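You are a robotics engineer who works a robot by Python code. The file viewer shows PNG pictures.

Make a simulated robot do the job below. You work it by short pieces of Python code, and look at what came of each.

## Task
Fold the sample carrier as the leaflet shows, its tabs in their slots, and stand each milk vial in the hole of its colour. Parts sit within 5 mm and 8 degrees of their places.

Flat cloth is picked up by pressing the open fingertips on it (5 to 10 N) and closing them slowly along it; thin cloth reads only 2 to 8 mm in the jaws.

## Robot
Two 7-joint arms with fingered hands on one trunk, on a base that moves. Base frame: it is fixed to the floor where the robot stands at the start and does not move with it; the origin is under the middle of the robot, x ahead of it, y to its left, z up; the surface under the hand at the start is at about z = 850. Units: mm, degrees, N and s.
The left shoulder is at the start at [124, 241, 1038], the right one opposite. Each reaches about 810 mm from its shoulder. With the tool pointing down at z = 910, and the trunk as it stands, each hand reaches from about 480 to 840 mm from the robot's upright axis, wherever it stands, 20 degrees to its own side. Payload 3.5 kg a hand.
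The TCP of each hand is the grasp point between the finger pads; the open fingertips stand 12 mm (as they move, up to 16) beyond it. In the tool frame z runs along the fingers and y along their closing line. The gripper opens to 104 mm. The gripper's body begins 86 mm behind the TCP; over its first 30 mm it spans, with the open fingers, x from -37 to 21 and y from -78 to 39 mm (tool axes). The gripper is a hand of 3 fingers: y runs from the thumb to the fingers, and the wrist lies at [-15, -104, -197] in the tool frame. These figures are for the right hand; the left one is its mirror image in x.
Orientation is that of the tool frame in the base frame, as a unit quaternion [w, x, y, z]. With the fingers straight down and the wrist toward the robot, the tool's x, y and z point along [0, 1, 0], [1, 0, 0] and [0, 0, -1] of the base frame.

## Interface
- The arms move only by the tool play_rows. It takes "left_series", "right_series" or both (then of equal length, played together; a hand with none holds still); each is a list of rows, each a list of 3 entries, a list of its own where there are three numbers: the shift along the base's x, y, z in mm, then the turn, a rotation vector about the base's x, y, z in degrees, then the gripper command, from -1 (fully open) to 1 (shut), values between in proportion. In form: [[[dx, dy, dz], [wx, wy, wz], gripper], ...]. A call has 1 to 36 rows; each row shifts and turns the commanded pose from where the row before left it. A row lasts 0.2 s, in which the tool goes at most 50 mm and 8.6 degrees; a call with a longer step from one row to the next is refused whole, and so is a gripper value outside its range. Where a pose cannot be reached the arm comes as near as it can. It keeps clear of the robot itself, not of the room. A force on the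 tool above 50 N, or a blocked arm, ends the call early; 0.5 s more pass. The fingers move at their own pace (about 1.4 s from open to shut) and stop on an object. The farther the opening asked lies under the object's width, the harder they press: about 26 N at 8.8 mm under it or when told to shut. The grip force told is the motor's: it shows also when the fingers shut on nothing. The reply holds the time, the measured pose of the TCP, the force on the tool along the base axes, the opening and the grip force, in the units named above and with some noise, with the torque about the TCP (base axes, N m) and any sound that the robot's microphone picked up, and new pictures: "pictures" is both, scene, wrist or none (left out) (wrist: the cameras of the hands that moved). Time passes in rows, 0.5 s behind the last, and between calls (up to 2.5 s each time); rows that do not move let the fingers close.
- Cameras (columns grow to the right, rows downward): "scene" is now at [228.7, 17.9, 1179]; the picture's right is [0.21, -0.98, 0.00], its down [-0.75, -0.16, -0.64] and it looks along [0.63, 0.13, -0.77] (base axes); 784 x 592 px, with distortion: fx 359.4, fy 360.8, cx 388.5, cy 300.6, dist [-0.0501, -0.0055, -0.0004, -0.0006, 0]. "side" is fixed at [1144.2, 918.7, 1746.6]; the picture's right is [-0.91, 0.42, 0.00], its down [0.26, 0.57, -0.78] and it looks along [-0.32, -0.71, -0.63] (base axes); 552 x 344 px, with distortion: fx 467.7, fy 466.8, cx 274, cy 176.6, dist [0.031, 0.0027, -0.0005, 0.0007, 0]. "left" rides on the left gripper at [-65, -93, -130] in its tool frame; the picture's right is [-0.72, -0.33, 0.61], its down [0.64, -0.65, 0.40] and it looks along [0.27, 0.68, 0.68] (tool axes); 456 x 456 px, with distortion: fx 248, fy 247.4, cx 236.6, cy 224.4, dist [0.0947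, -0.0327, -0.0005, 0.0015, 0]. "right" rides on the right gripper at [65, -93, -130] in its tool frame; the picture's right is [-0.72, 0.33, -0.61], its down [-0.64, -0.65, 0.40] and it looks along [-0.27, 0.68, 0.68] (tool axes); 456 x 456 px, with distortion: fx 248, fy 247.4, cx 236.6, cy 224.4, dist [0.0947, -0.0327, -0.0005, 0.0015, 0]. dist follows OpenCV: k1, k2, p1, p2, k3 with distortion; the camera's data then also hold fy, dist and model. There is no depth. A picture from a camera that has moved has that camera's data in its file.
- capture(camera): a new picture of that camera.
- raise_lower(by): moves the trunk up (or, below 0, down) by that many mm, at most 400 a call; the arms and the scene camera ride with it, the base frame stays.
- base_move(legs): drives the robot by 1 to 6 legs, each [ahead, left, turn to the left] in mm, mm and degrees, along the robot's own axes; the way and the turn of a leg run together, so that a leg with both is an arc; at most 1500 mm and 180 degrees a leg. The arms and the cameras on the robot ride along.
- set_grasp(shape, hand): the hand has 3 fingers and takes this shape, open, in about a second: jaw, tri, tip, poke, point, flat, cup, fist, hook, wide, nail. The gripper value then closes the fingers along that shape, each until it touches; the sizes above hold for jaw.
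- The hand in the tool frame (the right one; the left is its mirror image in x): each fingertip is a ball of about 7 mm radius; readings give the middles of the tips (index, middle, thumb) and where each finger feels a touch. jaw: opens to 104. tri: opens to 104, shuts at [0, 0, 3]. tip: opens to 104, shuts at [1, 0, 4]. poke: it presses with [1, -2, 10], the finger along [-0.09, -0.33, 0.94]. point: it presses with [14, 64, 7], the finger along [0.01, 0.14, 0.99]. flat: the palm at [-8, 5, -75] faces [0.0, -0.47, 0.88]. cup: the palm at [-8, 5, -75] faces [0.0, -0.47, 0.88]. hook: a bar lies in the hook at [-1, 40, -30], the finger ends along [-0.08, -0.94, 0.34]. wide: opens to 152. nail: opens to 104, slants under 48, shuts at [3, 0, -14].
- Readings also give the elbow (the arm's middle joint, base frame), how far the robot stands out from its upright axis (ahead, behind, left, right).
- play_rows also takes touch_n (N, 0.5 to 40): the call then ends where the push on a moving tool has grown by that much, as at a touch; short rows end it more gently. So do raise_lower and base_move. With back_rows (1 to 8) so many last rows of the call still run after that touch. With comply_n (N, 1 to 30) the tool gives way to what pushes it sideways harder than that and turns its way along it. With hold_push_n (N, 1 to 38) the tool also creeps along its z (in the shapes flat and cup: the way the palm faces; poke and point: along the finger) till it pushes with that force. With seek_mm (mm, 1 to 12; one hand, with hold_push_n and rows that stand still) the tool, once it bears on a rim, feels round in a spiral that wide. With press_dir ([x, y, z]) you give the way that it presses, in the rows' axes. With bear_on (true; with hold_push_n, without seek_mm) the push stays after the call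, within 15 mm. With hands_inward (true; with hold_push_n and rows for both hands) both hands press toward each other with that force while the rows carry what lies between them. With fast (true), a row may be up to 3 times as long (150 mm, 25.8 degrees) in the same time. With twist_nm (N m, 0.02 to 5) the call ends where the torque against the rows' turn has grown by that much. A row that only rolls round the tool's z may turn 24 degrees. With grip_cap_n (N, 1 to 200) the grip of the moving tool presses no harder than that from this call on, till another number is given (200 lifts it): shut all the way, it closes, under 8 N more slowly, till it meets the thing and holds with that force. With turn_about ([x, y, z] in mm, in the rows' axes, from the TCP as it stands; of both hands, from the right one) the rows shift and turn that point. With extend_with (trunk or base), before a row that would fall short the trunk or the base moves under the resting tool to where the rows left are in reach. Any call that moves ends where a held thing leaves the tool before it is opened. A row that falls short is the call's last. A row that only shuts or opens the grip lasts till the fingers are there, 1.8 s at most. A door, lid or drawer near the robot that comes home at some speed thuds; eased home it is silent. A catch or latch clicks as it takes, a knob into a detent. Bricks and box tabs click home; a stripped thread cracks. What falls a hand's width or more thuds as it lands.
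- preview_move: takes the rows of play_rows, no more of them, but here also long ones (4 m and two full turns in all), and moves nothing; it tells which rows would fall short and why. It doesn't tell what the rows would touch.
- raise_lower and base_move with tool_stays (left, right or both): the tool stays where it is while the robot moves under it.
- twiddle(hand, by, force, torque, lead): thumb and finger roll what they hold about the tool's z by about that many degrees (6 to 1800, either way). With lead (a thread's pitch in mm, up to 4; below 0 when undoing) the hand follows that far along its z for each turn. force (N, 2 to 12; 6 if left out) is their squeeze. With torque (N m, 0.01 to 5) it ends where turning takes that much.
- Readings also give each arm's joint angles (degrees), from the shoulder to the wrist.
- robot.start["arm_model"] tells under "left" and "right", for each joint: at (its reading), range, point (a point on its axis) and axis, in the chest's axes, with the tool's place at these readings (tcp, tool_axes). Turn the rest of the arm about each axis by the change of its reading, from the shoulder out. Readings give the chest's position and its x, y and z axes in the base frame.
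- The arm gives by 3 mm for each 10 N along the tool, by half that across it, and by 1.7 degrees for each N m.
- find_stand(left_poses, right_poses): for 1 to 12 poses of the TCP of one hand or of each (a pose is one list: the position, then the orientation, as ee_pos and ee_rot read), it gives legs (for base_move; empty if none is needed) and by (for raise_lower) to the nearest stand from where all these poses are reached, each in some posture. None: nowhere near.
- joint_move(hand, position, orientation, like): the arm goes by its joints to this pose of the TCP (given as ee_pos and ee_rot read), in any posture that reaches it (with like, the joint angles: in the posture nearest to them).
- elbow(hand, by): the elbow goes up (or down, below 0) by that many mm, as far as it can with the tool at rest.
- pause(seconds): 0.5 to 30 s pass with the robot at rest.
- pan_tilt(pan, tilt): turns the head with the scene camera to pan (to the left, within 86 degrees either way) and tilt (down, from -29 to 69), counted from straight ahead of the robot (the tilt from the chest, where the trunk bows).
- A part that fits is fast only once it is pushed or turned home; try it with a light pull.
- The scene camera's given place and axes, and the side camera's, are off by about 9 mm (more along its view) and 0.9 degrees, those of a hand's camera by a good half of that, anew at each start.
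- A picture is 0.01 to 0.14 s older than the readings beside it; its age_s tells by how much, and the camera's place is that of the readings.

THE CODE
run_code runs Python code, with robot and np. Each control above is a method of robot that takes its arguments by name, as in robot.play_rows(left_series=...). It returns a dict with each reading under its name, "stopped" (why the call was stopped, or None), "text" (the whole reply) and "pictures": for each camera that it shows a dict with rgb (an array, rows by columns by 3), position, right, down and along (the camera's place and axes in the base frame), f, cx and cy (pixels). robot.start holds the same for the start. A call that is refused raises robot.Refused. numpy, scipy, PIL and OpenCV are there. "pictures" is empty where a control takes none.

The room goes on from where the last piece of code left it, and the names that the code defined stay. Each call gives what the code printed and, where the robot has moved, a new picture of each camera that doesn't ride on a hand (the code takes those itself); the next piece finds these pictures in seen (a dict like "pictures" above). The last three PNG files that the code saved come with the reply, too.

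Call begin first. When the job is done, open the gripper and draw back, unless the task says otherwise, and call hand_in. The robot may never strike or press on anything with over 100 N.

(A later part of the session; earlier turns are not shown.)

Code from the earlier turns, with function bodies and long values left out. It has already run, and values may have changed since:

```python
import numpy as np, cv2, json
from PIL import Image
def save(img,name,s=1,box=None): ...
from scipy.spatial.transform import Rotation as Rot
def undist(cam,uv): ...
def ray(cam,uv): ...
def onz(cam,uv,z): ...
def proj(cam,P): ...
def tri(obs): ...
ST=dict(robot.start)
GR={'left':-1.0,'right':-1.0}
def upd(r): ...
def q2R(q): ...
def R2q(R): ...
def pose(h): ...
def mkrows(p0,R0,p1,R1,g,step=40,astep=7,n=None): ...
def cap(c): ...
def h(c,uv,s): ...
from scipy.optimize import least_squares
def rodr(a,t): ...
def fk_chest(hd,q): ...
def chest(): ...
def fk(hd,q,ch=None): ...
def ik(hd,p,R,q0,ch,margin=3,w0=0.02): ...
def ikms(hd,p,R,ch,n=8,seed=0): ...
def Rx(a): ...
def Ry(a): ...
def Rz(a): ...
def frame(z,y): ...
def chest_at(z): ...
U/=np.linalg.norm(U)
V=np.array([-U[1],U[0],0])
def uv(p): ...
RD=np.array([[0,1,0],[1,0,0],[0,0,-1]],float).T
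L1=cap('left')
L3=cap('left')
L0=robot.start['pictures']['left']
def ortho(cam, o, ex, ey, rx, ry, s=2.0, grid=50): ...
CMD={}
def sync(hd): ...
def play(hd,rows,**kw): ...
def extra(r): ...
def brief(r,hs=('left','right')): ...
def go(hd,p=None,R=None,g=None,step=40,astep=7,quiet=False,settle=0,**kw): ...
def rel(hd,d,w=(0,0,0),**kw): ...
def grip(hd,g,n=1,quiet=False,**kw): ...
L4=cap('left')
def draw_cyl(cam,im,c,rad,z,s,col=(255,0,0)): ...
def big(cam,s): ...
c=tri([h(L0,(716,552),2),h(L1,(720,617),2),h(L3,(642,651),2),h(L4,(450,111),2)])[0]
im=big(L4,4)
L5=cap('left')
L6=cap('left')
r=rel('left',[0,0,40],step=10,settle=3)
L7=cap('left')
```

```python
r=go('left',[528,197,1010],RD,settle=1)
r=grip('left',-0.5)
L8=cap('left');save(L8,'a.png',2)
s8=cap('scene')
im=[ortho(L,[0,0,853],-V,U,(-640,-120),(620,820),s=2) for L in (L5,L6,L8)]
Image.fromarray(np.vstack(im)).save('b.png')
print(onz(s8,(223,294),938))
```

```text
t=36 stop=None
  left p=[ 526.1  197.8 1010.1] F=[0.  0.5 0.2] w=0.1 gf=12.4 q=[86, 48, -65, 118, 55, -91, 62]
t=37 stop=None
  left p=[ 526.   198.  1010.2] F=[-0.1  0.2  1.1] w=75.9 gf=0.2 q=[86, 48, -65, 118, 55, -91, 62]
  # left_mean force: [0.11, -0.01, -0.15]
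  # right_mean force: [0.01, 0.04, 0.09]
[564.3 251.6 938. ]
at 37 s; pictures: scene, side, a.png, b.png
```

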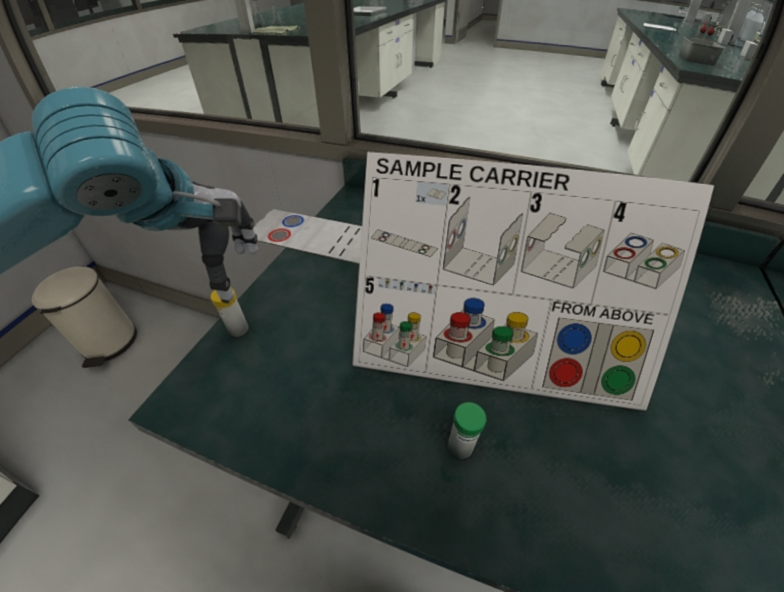

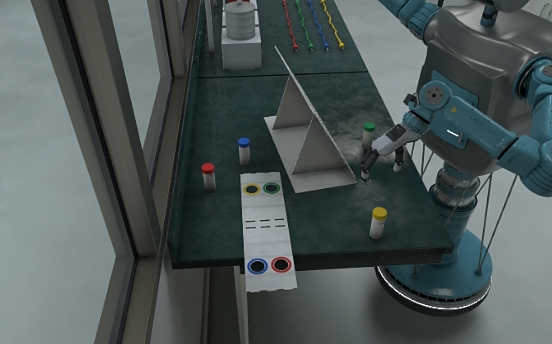

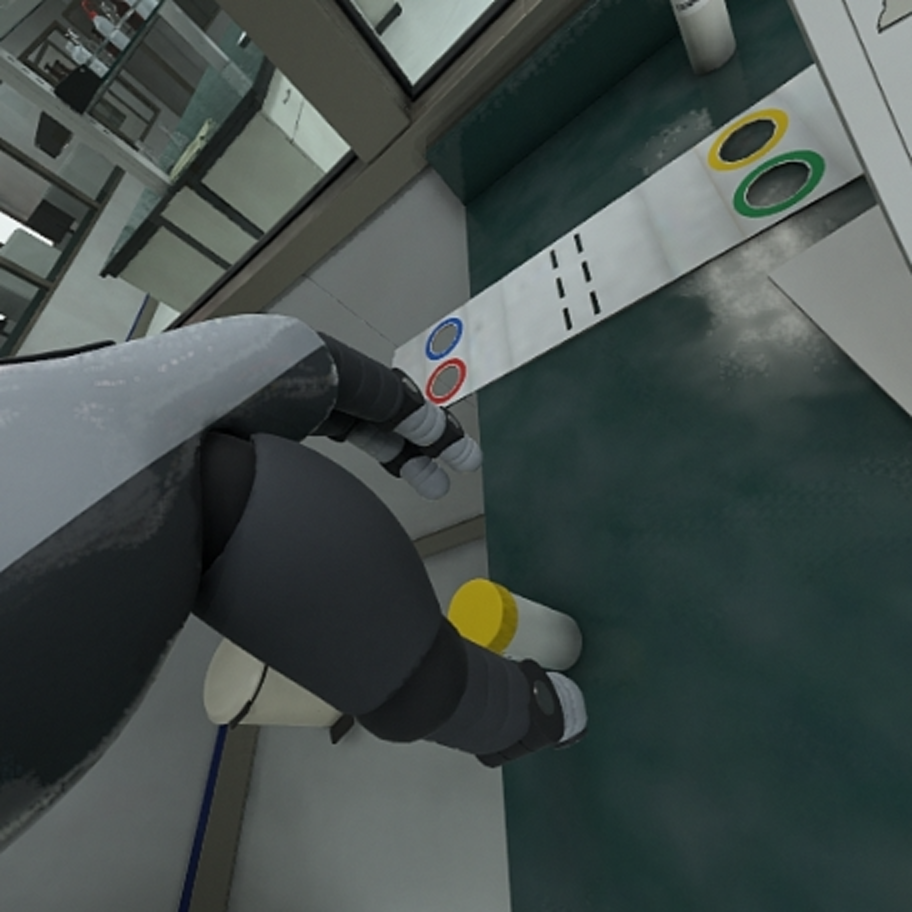

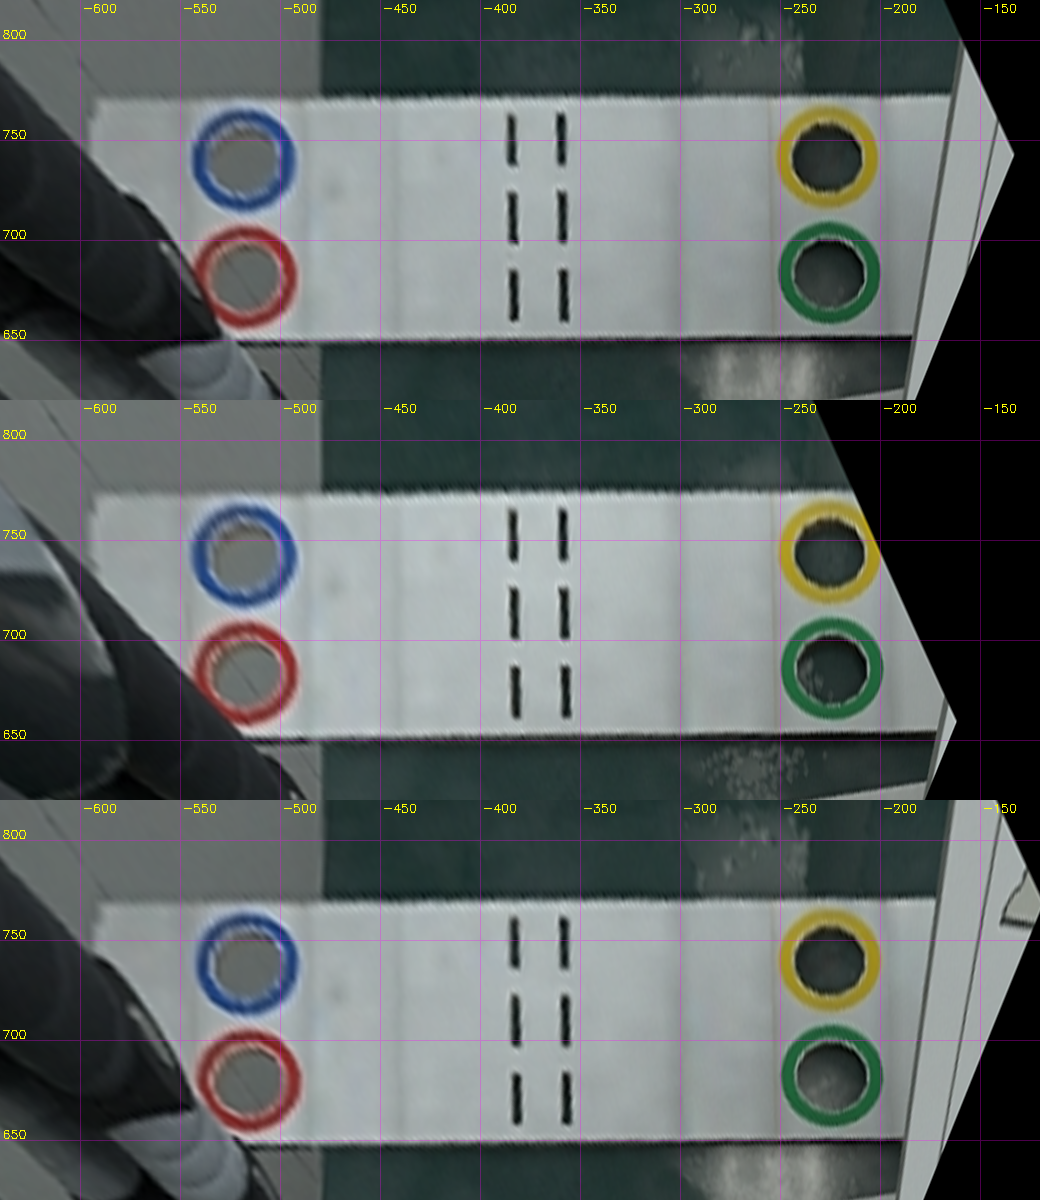

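```python
def cmask(cam,col):
    hsv=cv2.cvtColor(np.asarray(cam['rgb']),cv2.COLOR_RGB2HSV).astype(int);H,Sa,Va=hsv[...,0],hsv[...,1],hsv[...,2]
    if col=='yellow': m=(H>18)&(H<35)&(Sa>140)&(Va>60)
    if col=='red': m=((H<8)|(H>170))&(Sa>120)&(Va>45)
    if col=='blue': m=(H>100)&(H<122)&(Sa>120)&(Va>45)
    if col=='green': m=(H>58)&(H<80)&(Sa>125)&(Va>45)
    return m.astype(np.uint8)
def hullc(px):
    hl=cv2.convexHull(np.array(px,np.float32));M=cv2.moments(hl);return np.array([M['m10']/M['m00'],M['m01']/M['m00']]),M['m00']
def findcap(cam,col,guess,ztop=938):
    m=cmask(cam,col);n,lab,st,cen=cv2.connectedComponentsWithStats(m)
    g=proj(cam,[guess[0],guess[1],ztop-6])[0]
    ks=[i for i in range(1,n) if st[i,4]>60]
    k=min(ks,key=lambda i:np.linalg.norm(cen[i]-g)-np.sqrt(st[i,4]))
    mm=cv2.morphologyEx((lab==k).astype(np.uint8),cv2.MORPH_OPEN,np.ones((5,5),np.uint8))
    ys,xs=np.nonzero(mm);c,A=hullc(np.c_[xs,ys])
    t=np.linspace(0,2*np.pi,40)
    def model(xy):
        Pp=np.vstack([np.c_[xy[0]+17*np.cos(t),xy[1]+17*np.sin(t),np.full(40,z)] for z in(ztop,ztop-14)])
        return hullc(proj(cam,Pp))
    s=least_squares(lambda xy:model(xy)[0]-c,np.array(guess[:2],float),diff_step=1e-3)
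    return s.x,A/model(s.x)[1]
print(findcap(L5,'yellow',(528,198)),findcap(L3,'yellow',(528,198)),findcap(L4,'yellow',(528,198)))
r=go('left',[540,245,990],RD,settle=2)
L9=cap('left');save(L9,'a.png',2)
print(findcap(L9,'yellow',(540,245)))
```

```text
(array([530.8, 198.4]), 1.0134405755410345) (array([529., 197.]), 1.0025874496322607) (array([528.7, 195.6]), 0.9267683944143095)
t=38 stop=None
  left p=[538.1 244.9 989.3] F=[-0.4 -1.   0. ] w=76.7 gf=0.1 q=[82, 55, -64, 116, 55, -84, 55]
  # left_mean force: [-0.01, -0.27, 0.23]
  # right_mean force: [0.0, -0.16, -0.34]
(array([548.5, 251.8]), 0.9530946883111624)
at 38 s; pictures: scene, side, a.png
```

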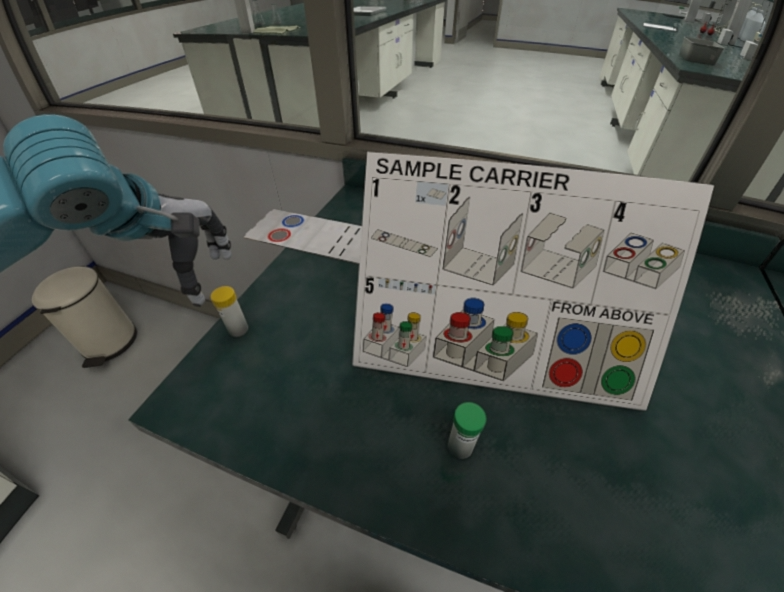

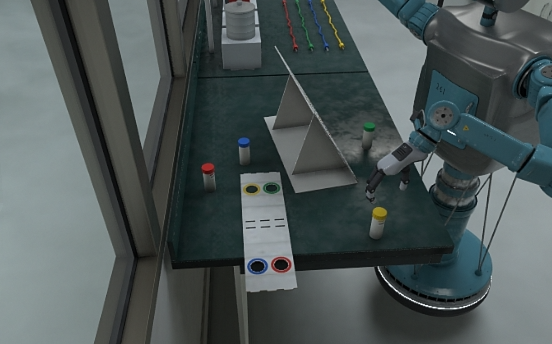

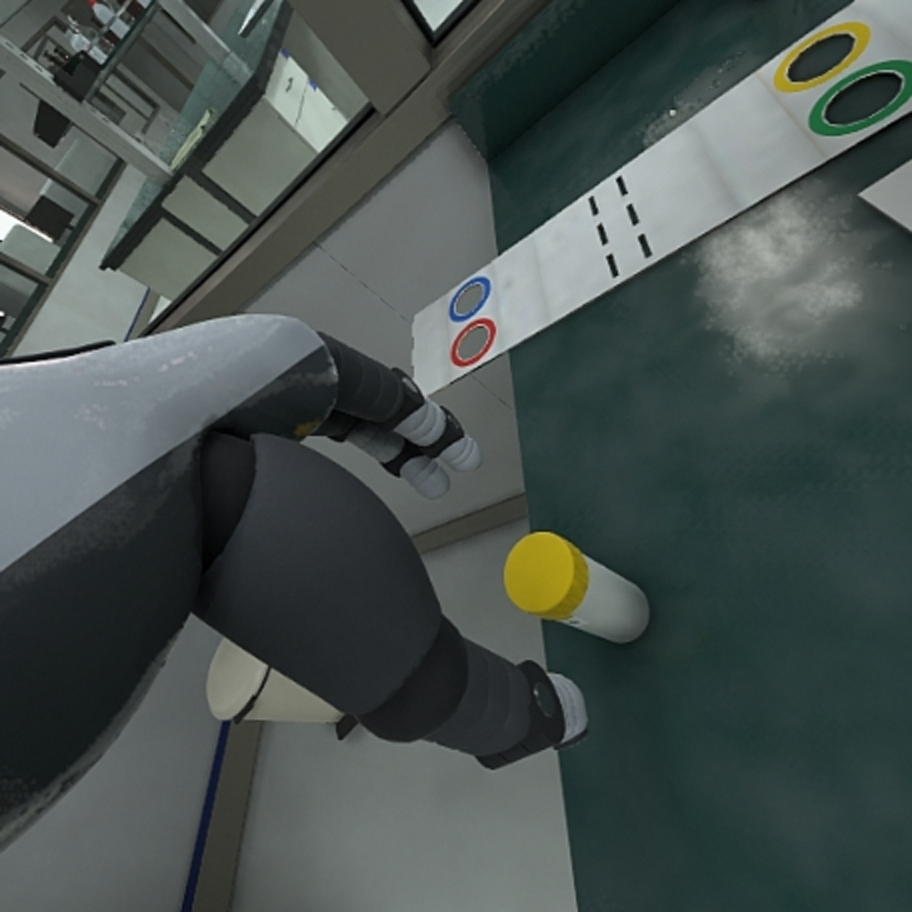

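```python
r=go('left',[549,250,965],RD,step=15,settle=1)
La=cap('left');print(findcap(La,'yellow',(548,251)))
r=go('left',[549,250,931],RD,step=12,settle=2)
Lb=cap('left');save(Lb,'a.png',2);print(findcap(Lb,'yellow',(548,251)))
```

```text
t=39 stop=None
  left p=[547.9 251.9 963.2] F=[-0.6 -0.4  0.2] w=76.7 gf=0.0 q=[80, 55, -66, 113, 53, -79, 55]
(array([548.9, 251.3]), 0.9570065545266732)
t=40 stop=None
  left p=[547.6 250.6 929.6] F=[ 0.   0.3 -0.5] w=76.7 gf=0.1 q=[76, 55, -68, 113, 49, -76, 56]
  # left_mean force: [0.24, 0.01, -0.15]
  # right_mean force: [-0.08, 0.3, -0.04]
(array([550.2, 251.3]), 0.985792190638051)
at 40 s; pictures: scene, side, a.png
```

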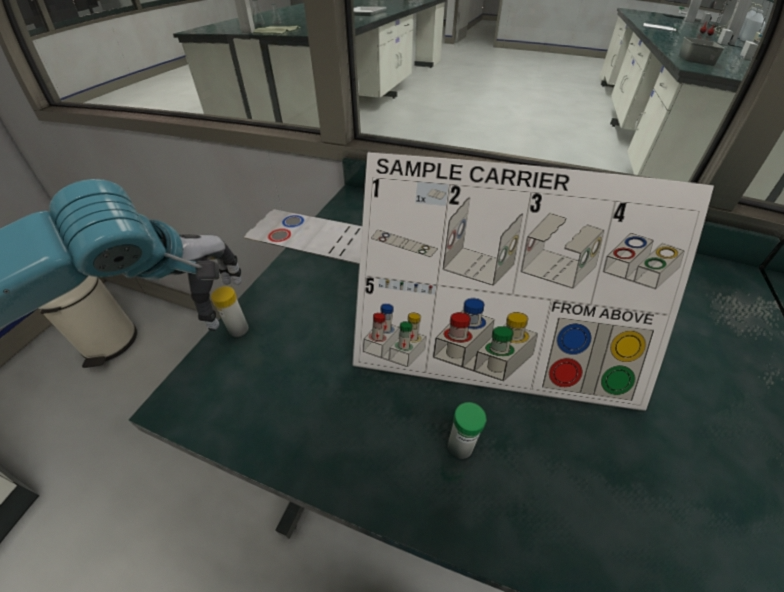

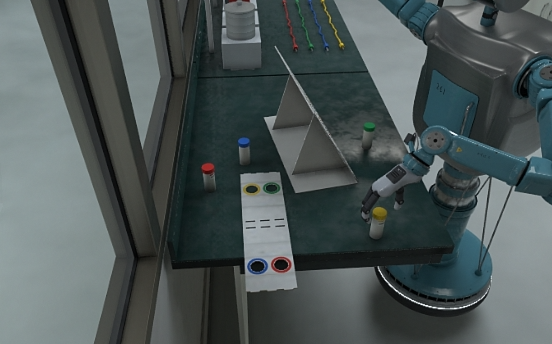

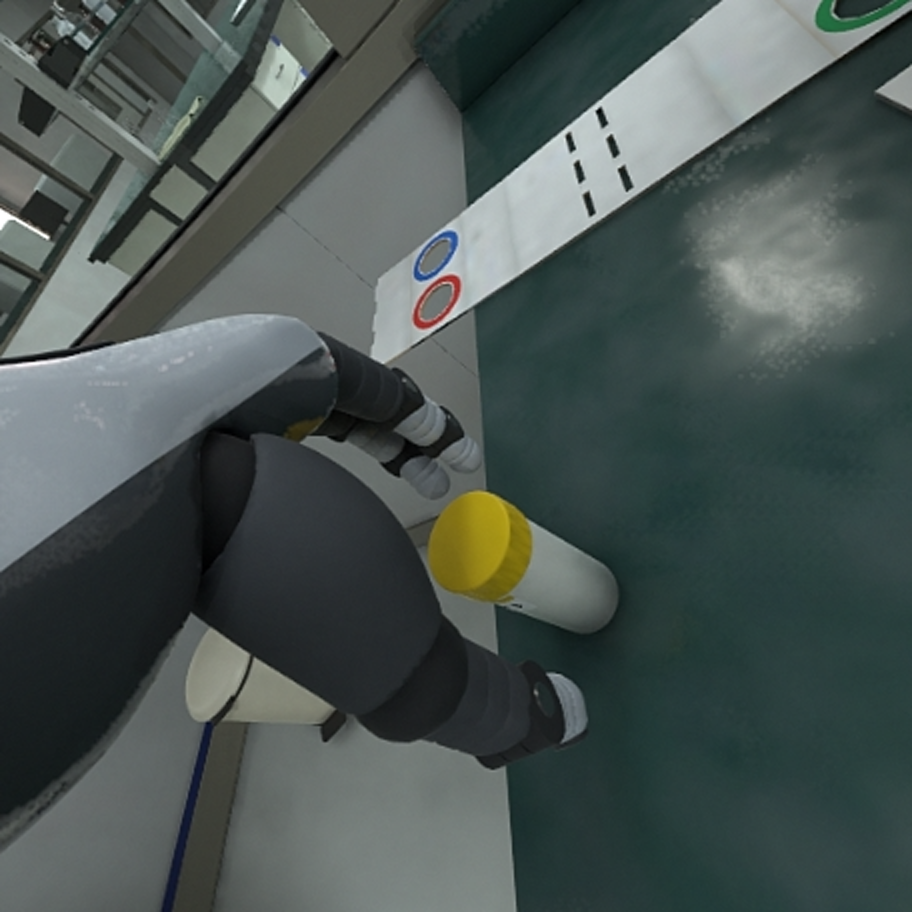

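```python
r=rel('left',[1,0,1],settle=1)
r=grip('left',1,n=1,grip_cap_n=12)
r=grip('left',1,n=2); print(r['left_fingertips'])
Lc=cap('left')
if r['left_gripper_width']>25:
    r=rel('left',[0,0,30],step=8,settle=3); print(r['left_fingertips'])
Ld=cap('left');save(np.hstack([Lc['rgb'],Ld['rgb']]),'a.png',1.7)
```

```text
t=41 stop=None
  left p=[548.4 250.5 932. ] F=[0.7 0.5 0.1] w=76.7 gf=0.0 q=[76, 55, -68, 113, 49, -76, 56]
t=43 stop=None
  left p=[548.2 250.6 932. ] F=[-0.1  0.5 -0.5] w=27.5 gf=8.6 q=[76, 55, -68, 113, 49, -76, 56]
  # left_mean force: [0.13, 0.1, 0.06]
  # left_touch: [[-3.3, 13.6, 3.7], [7.7, 14.7, 4.1], [0.8, -17.8, 2.1]]
  # right_mean force: [0.14, 0.08, -0.06]
t=44 stop=None
  left p=[548.4 250.6 932. ] F=[ 0.4  0.  -0.1] w=27.9 gf=8.0 q=[76, 55, -68, 113, 49, -76, 56]
  # left_mean force: [0.13, 0.01, -0.1]
  # left_touch: [[-3.2, 14.1, 4.0], [8.3, 14.2, 3.5], [1.0, -19.4, 2.0]]
  # right_mean force: [-0.25, -0.09, 0.18]
[[-5.6, 18.8, 3.9], [11.6, 19.4, 3.7], [-0.4, -24.3, 3.2]]
t=45 stop=None
  left p=[549.1 250.6 961.6] F=[ 0.  -0.1 -0.9] w=26.9 gf=11.8 q=[79, 55, -66, 113, 52, -79, 55]
  # left_mean force: [0.18, 0.27, -0.47]
  # left_touch: [[-4.8, 14.8, 3.7], [8.4, 13.8, 3.7], [1.5, -18.0, 1.8]]
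  # right_mean force: [-0.13, -0.05, 0.09]
[[-6.2, 17.8, 3.8], [11.0, 17.7, 4.5], [-0.4, -24.3, 3.2]]
at 45 s; pictures: scene, side, a.png
```

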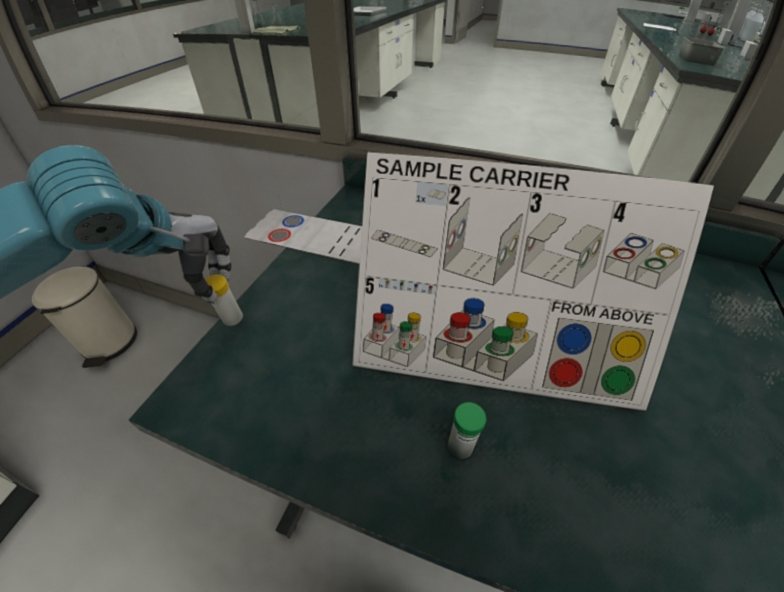

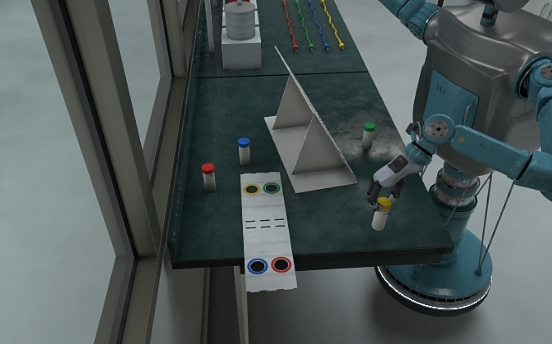

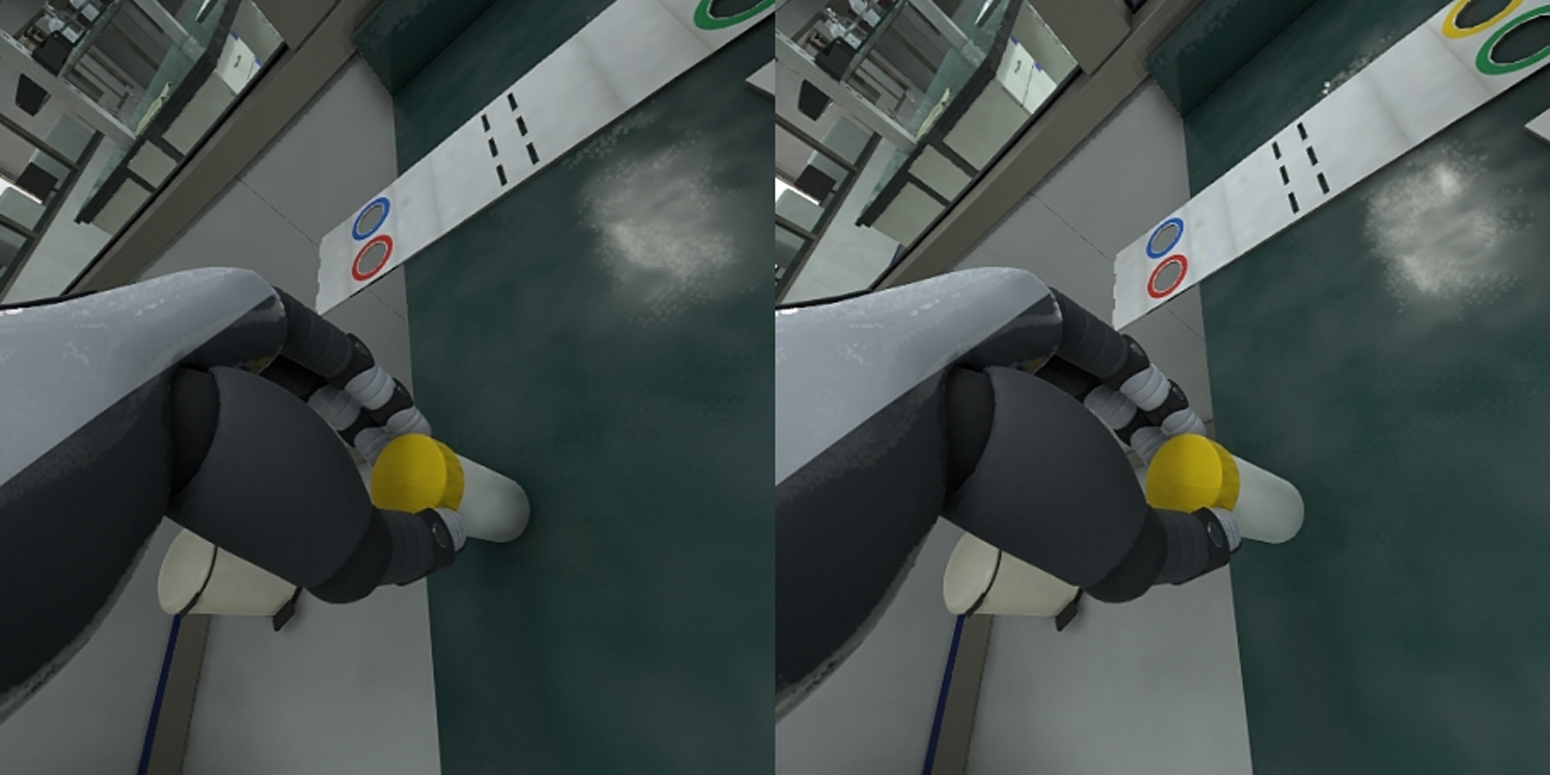

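```python
tp=330*U+255*V;print(tp)
p0,R0=CMD['left']
rows=mkrows(p0,R0,[tp[0],tp[1],962],RD,1)+mkrows(np.array([tp[0],tp[1],962]),RD,[tp[0],tp[1],930],RD,1)
pv=robot.preview_move(left_series=rows);print(pv['text'])
```

```text
[399.  121.3   0. ]
every row is in reach
left fingertips at the last pose, as now bent (base frame): [[416.0, 116.0, 926.0], [416.0, 133.0, 926.0], [374.0, 122.0, 927.0]]
at 45 s; pictures: scene, side
```

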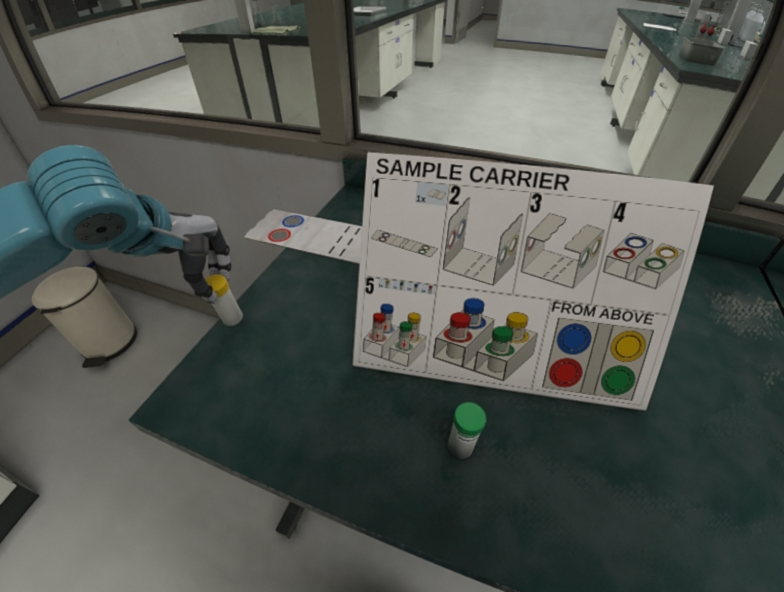

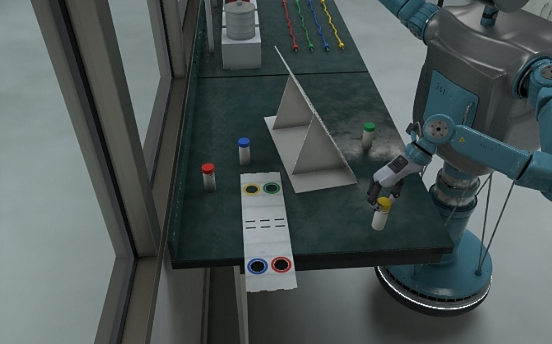

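```python
r=go('left',[399,121,962],RD,step=20,settle=2)
Le=cap('left');se=cap('scene')
r=go('left',[399,121,940],RD,step=8,settle=1)
r=go('left',[399,121,922],RD,step=1.5,touch_n=2.5)
Lf=cap('left');sf=cap('scene')
save(np.hstack([Le['rgb'],Lf['rgb']]),'a.png',1.7)
save(sf,'b.png',3,(150,330,400,560))
```

```text
t=48 stop=None
  left p=[399.  123.3 962. ] F=[-0.3 -0.4 -1.2] w=26.9 gf=12.3 q=[83, 39, -75, 143, 48, -107, 92]
  # left_mean force: [-0.07, -0.24, -0.6]
  # left_touch: [[-3.7, 13.8, 4.2], [7.4, 14.0, 3.5], [0.7, -19.3, 2.4]]
  # right_mean force: [-0.11, -0.03, -0.07]
t=49 stop=None
  left p=[397.3 121.6 939.7] F=[-0.5  0.6 -1.2] w=27.5 gf=12.1 q=[84, 40, -82, 143, 44, -103, 94]
  # left_touch: [[-3.7, 14.4, 3.8], [8.1, 15.4, 3.9], [-0.1, -18.0, 1.8]]
t=51 stop=stopped in row 9 (left hand): the force on the tool changed by as much as was asked; the commanded pose now lies on the row's line, as far along as the tool got
  left p=[398.3 122.8 930.9] F=[-0.1 -0.3  1.3] w=27.5 gf=11.6 q=[83, 40, -83, 142, 42, -102, 94]
  # left_touch: [[-5.7, 14.0, 3.5], [8.1, 14.7, 3.7], [0.9, -17.9, 2.3]]
  # stopped in row 9 (left hand): the force on the tool changed by as much as was asked; the commanded pose now lies on the row's line, as far along as the tool got
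at 51 s; pictures: scene, side, a.png, b.png
```

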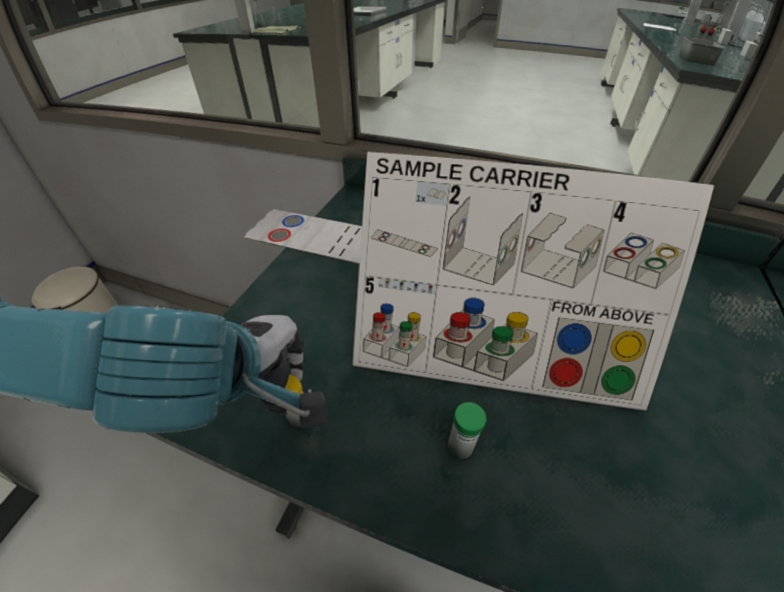

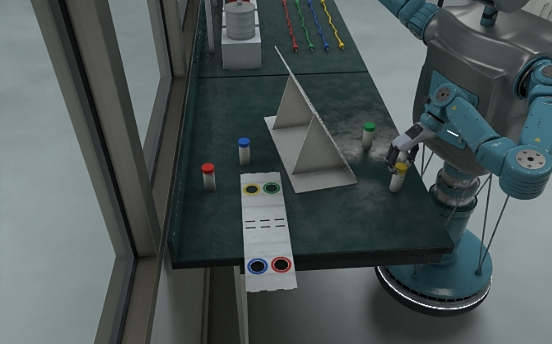

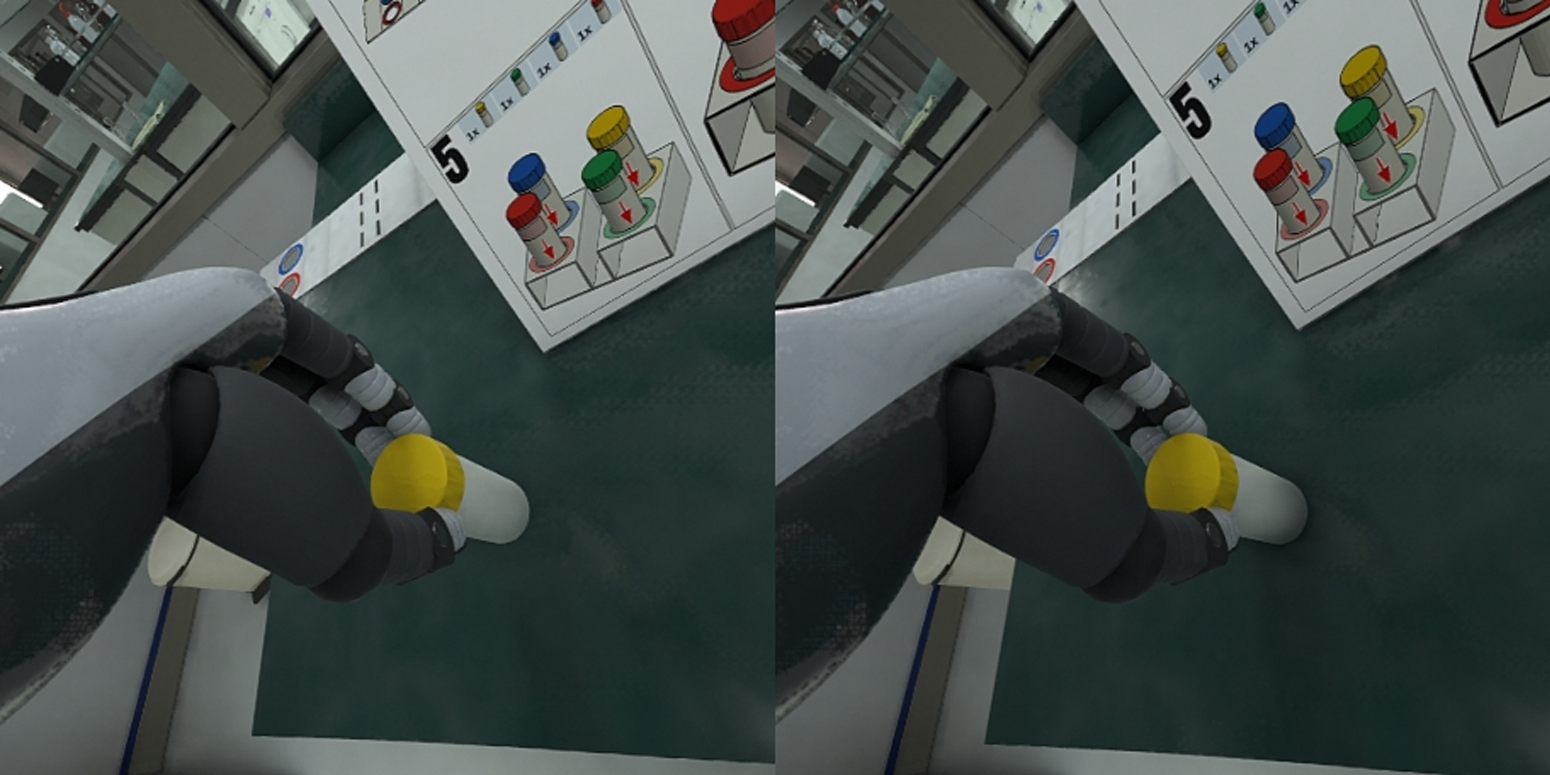

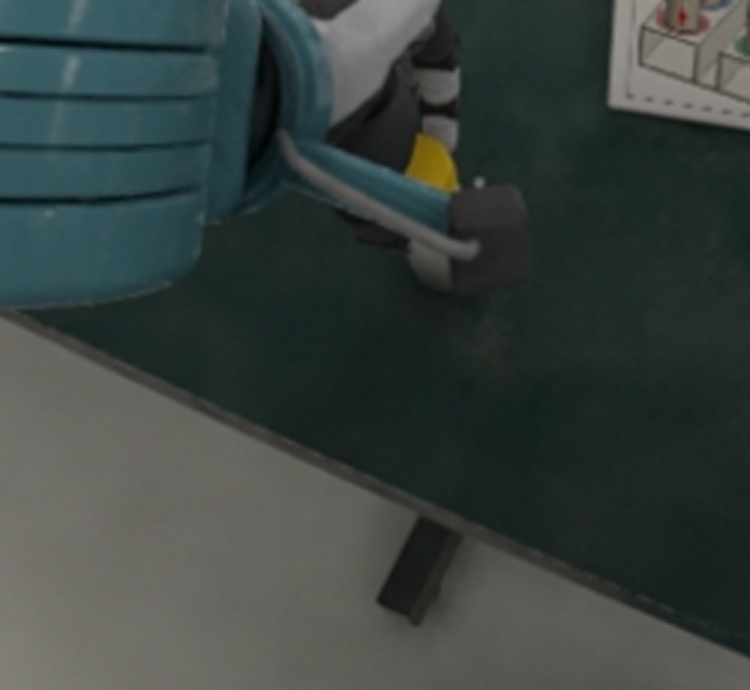

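```python
r=grip('left',0.1);r=grip('left',-0.3)
r=rel('left',[0,0,70],step=15,settle=1)
Lg=cap('left');print(findcap(Lg,'yellow',(398,122)))
r=go('left',[470,230,1080],RD,settle=1)
save(Lg,'a.png',2)
```

```text
t=53 stop=None
  left p=[398.3 122.9 930.9] F=[0.  0.1 0.6] w=46.5 gf=0.1 q=[83, 40, -83, 142, 42, -102, 94]
  # left_mean force: [0.19, 0.16, 0.1]
  # right_mean force: [-0.12, -0.01, -0.01]
t=54 stop=None
  left p=[398.4 122.9 930.9] F=[0.2 0.6 0.3] w=65.7 gf=0.1 q=[83, 40, -83, 142, 42, -102, 94]
  # left_mean force: [0.19, -0.11, -0.04]
  # right_mean force: [-0.16, -0.25, 0.27]
t=55 stop=None
  left p=[ 398.3  122.  1000.8] F=[ 0.1 -1.3 -0.3] w=65.8 gf=0.0 q=[97, 40, -80, 142, 59, -103, 96]
(array([394.6, 122.8]), 1.0018387512556908)
t=56 stop=None
  left p=[ 468.4  230.3 1080.4] F=[-0.2 -0.2 -0.1] w=65.8 gf=0.1 q=[102, 59, -69, 128, 72, -93, 65]
at 57 s; pictures: scene, side, a.png
```

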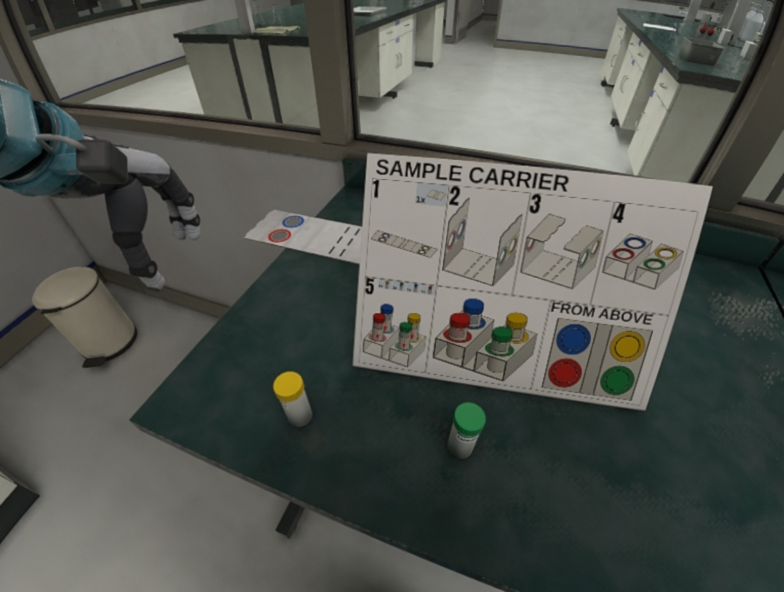

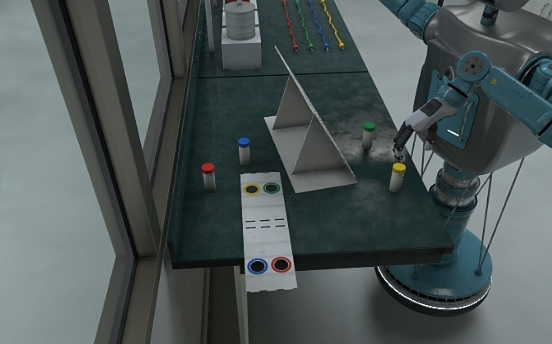

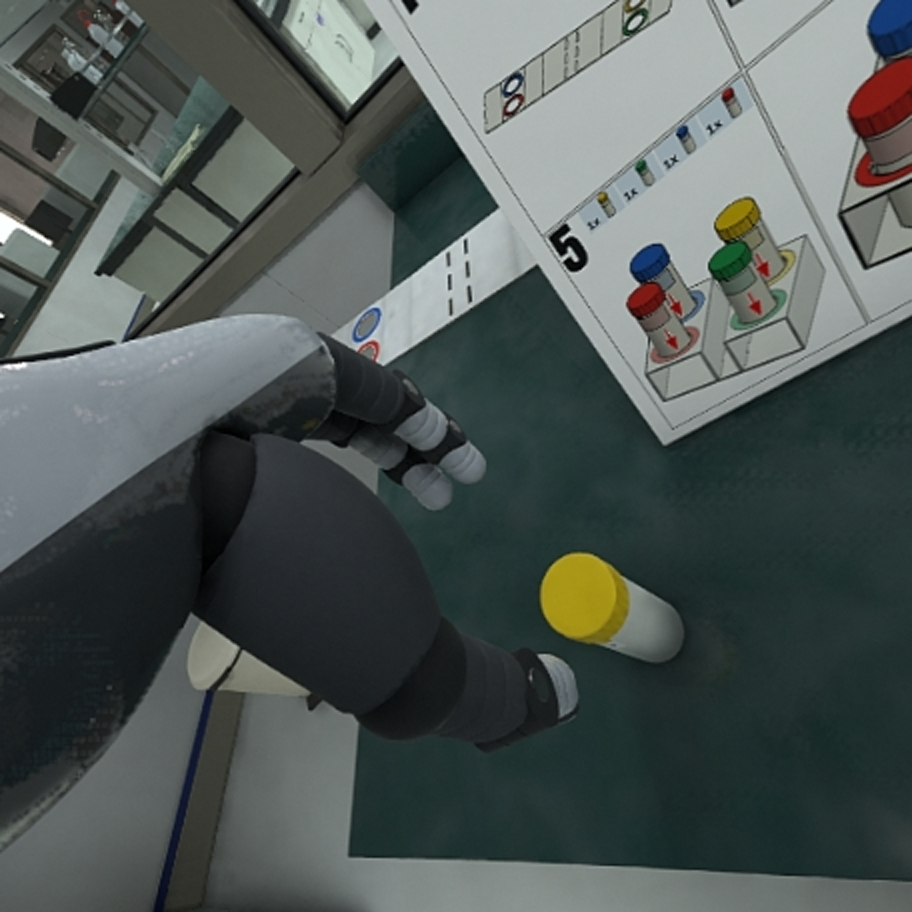

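```python
HU=np.degrees(np.arctan2(U[1],U[0]))
def drive(u,v,hd_rel,**kw):
    x,y,th=ST['robot x, y, heading']
    T=u*U+v*V; dth=(HU+hd_rel-th+180)%360-180
    d=Rz(-th)@np.array([T[0]-x,T[1]-y,0])
    # a leg with way and turn is an arc: undo that
    a=np.radians(dth)
    if abs(a)>1e-3:
        d=Rz(-dth/2)@d*(a/2)/np.sin(a/2)
    r=upd(robot.base_move(legs=[[float(d[0]),float(d[1]),float(dth)]],**kw))
    x,y,th=ST['robot x, y, heading'];print('now uv',uv([x,y,0])[:2],'hd',th-HU,'stop',r['stopped'],extra(r),ST['stands out'])
    sync('left');sync('right');return r
r=upd(robot.raise_lower(by=60));sync('left');sync('right')
r=drive(-50,420,10)
r=drive(-40,700,-30)
```

```text
now uv [-48.3 422.7] hd 9.890725274414715 stop None [] [541.0, 240.0, 536.0, 568.0]
now uv [-44.8 701.6] hd -29.609274725585284 stop None [] [541.0, 240.0, 536.0, 568.0]
at 63 s; pictures: scene, side
```

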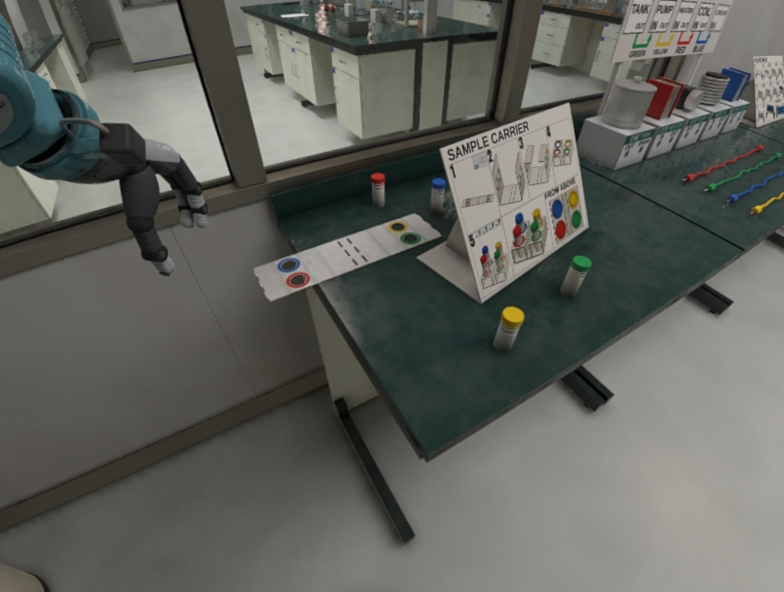

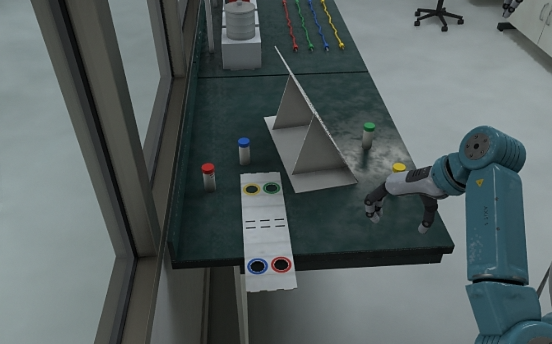

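```python
r=drive(80,930,-65)
r=drive(330,1020,-90)
r=upd(robot.pan_tilt(pan=10,tilt=45))
print(r['text'])
```

```text
now uv [ 85.7 932.1] hd -65.20927472558529 stop None [] [540.0, 240.0, 536.0, 568.0]
now uv [ 325.2 1017.4] hd -89.80927472558528 stop None [] [541.0, 240.0, 536.0, 568.0]
t: 69.0
left_ee_pos: [714.1, 314.2, 1140.6]
left_ee_rot: [0.0, 0.983, -0.182, -0.001]
left_force: [0.5, 0.5, -0.6]
left_wrist_torque: [0.02, -0.01, -0.02]
left_gripper_width: 65.8
left_finger_force: 0.0
left_shape: jaw
left_fingertips: [[-6.2, 40.4, 4.5], [10.7, 41.5, 4.1], [0.3, -41.8, 3.7]]
left_joint angles: [82.3, 51.1, -48.2, 123.6, 63.9, -103.9, 57.8]
left_elbow: [1005.1, 422.2, 1190.9]
right_ee_pos: [260.7, 625.5, 1351.5]
right_ee_rot: [0.0, 0.983, -0.182, 0.002]
right_force: [0.4, 0.1, -0.7]
right_wrist_torque: [0.0, 0.01, 0.0]
right_gripper_width: 103.5
right_finger_force: 0.0
right_shape: jaw
right_fingertips: [[6.3, 58.2, 3.1], [-10.9, 59.4, 4.7], [0.0, -59.1, 2.1]]
right_joint angles: [139.8, 63.0, -67.3, 110.3, 103.7, -115.2, 51.1]
right_elbow: [143.2, 852.4, 1342.6]
trunk travel left (down, up): [-320.0, 434.0]
robot x, y, heading: [665.6, 835.6, -110.7]
stands out: [541.0, 240.0, 535.0, 569.0]
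chest position: [652.9, 797.0, 1225.7]
chest axes: [[-0.3554, -0.928, -0.1118], [0.9339, -0.3577, 0.0], [-0.04, -0.1044, 0.9937]]
head pan, tilt: [10.0, 45.1]
at 69 s; pictures: scene, side
```

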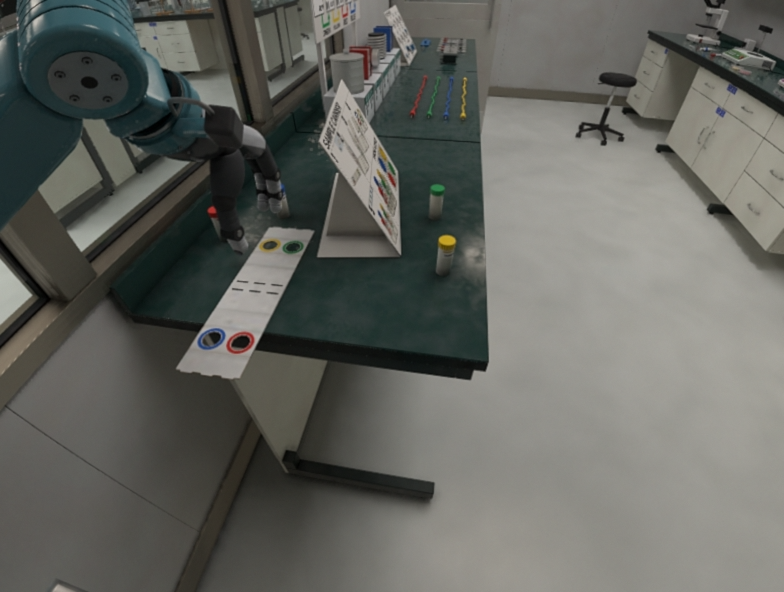

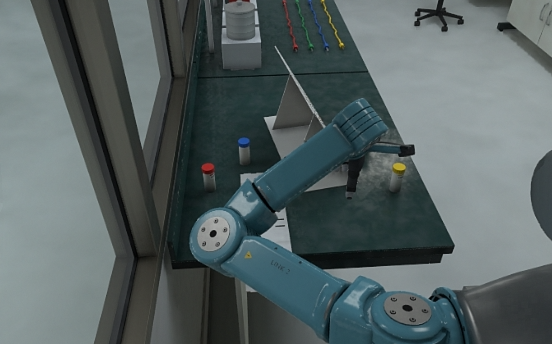

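```python
WO=247*U+482*V; WR=np.array([-V,U,[0,0,1]]).T   # base = WO + WR@w
def toW(p): return WR.T@(np.array(p,float)-WO)
def toB(p): return WO+WR@np.array(p,float)
def pose(hd): return toW(ST[hd+'_ee_pos']),WR.T@q2R(ST[hd+'_ee_rot'])
def force(hd,mean=False): return WR.T@np.array(ST[hd+('_mean force' if mean else '_force')],float)
def chest(): return toW(ST['chest position']),WR.T@np.array(ST['chest axes'],float).T
CORR={}
def camW(c,name=None):
    d=dict(c);d['position']=toW(c['position'])
    for k in('right','down','along'): d[k]=WR.T@np.array(c[k])
    d['raw']=(d['position'].copy(),np.array([d['right'],d['down'],d['along']]).T);d['name']=name
    return fixcam(d)
def fixcam(d,x=None):
    if x is None: x=CORR.get(d['name'],np.zeros(6))
    p,R=d['raw'];d=dict(d)
    d['position']=p+R@x[:3];R2=R@Rot.from_rotvec(x[3:],degrees=True).as_matrix()
    d['right'],d['down'],d['along']=R2.T
    return d
def cap(c): return camW(robot.capture(camera=c)['pictures'][c],c)
def rowsB(rows): return [[(WR@np.array(a,float)).tolist(),(WR@np.array(b,float)).tolist(),float(g)] for a,b,g in rows]
def play(hd,rows,**kw):
    r=None
    for k in('press_dir','turn_about'):
        if k in kw: kw[k]=(WR@np.array(kw[k],float)).tolist()
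    for i in range(0,len(rows),36):
        part=rows[i:i+36]
        r=upd(robot.play_rows(**{hd+'_series':rowsB(part)},**kw))
        p,R=CMD[hd]
        for row in part:
            p=p+np.array(row[0]);R=Rot.from_rotvec(row[1],degrees=True).as_matrix()@R
        CMD[hd]=(p,R)
        bad=r['stopped'] or 'out of reach' in r['text']
        if bad or any(k in kw for k in('hold_push_n','comply_n','turn_about')): sync(hd)
        if bad: break
    return r
def extra(r):
    return [l for l in r['text'].split('\n') if not any(l.startswith(k+':') for k in robot.start) and 'allow a turn' not in l and 'mean force' not in l and '_touch' not in l and l.strip()!='# '+str(r['stopped']) and l!=r['stopped']]
def tips(hd):
    p,R=pose(hd);return p+np.array(ST[hd+'_fingertips'])@R.T
def brief(r,hs=('left','right')):
    s='t=%.0f stop=%s'%(r.get('t',0),r.get('stopped'))
    for hd in hs:
        p,R=pose(hd)
        s+='\n  %s p=%s F=%s%s w=%.1f gf=%.1f q=%s el=%s'%(hd,p,force(hd,hd+'_mean force' in r),'m' if hd+'_mean force' in r else '',r[hd+'_gripper_width'],r[hd+'_finger_force'],np.round(r[hd+'_joint angles']).astype(int).tolist(),np.round(toW(r[hd+'_elbow'])).astype(int))
        if hd+'_touch' in r and r[hd+'_touch'] is not None:
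            try: s+='\n     touch '+str([None if t is None else (p+R@np.array(t,float)).round(1).tolist() for t in r[hd+'_touch']])
            except Exception as e: s+='\n     touch(raw) '+str(r[hd+'_touch'])
    for l in extra(r): s+='\n  # '+l
    print(s)
def prev(hd,targets,g=None):
    p,R=CMD[hd];rows=[]
    for p1,R1 in targets:
        rows+=mkrows(p,R,p1,R1,GR[hd],step=200,astep=45);p,R=np.array(p1,float),R1
    t=robot.preview_move(**{hd+'_series':rowsB(rows)})['text'];print(t.split('\n'+hd+' fingertips')[0]);return t
def jm(hd,p,R,like=None):
    kw={} if like is None else dict(like=[float(x) for x in like])
    r=upd(robot.joint_move(hand=hd,position=toB(p).tolist(),orientation=R2q(WR@R),**kw));CMD[hd]=(np.array(p,float),R);brief(r,(hd,));return r
def driveW(X,Y,hd=0,**kw):
    r=drive(Y+247,482-X,-90+hd,**kw);return r
r=upd(robot.pause(seconds=0.5));sync('left');sync('right');brief(r)
print(chest())
CAL=[]
def shot(c):
    v=cap(c);CAL.append(v);return v
a=shot('scene')
r=go('left',[-40,330,1050],RD,settle=2);b=shot('left')
r=go('left',[20,400,1010],Rz(-25)@RD,settle=2);c=shot('left')
save(np.hstack([b['rgb'],c['rgb']]),'a.png',1.7)
Image.fromarray(np.hstack([ortho(v,[0,0,853],[0,-1,0],[1,0,0],(-560,-360),(-140,380),s=2) for v in(a,b,c)])).save('b.png')
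```

```text
t=70 stop=None
  left p=[ -65.2  309.1 1140.6] F=[-0.1  0.  -0.2]m w=65.8 gf=0.0 q=[82, 51, -48, 124, 64, -104, 58] el=[-269  543 1191]
  right p=[-195.3 -225.3 1351.5] F=[-0.6 -0.1  0.4]m w=103.5 gf=0.0 q=[140, 63, -67, 110, 104, -115, 51] el=[-366 -416 1343]
(array([-494.9,   80.5, 1225.7]), array([[ 1. ,  0. ,  0.1],
       [-0. ,  1. , -0. ],
       [-0.1,  0. ,  1. ]]))
t=71 stop=None
  left p=[ -39.3  329.9 1050.1] F=[ 0.8 -0.2  0.2]m w=65.8 gf=0.1 q=[69, 56, -52, 122, 53, -89, 54] el=[-301  560 1152]
t=72 stop=None
  left p=[  19.3  399.4 1009.3] F=[ 0.3 -0.4  0.4]m w=65.8 gf=0.0 q=[65, 60, -50, 96, 72, -67, 5] el=[-315  571 1149]
at 72 s; pictures: scene, side, a.png, b.png
```

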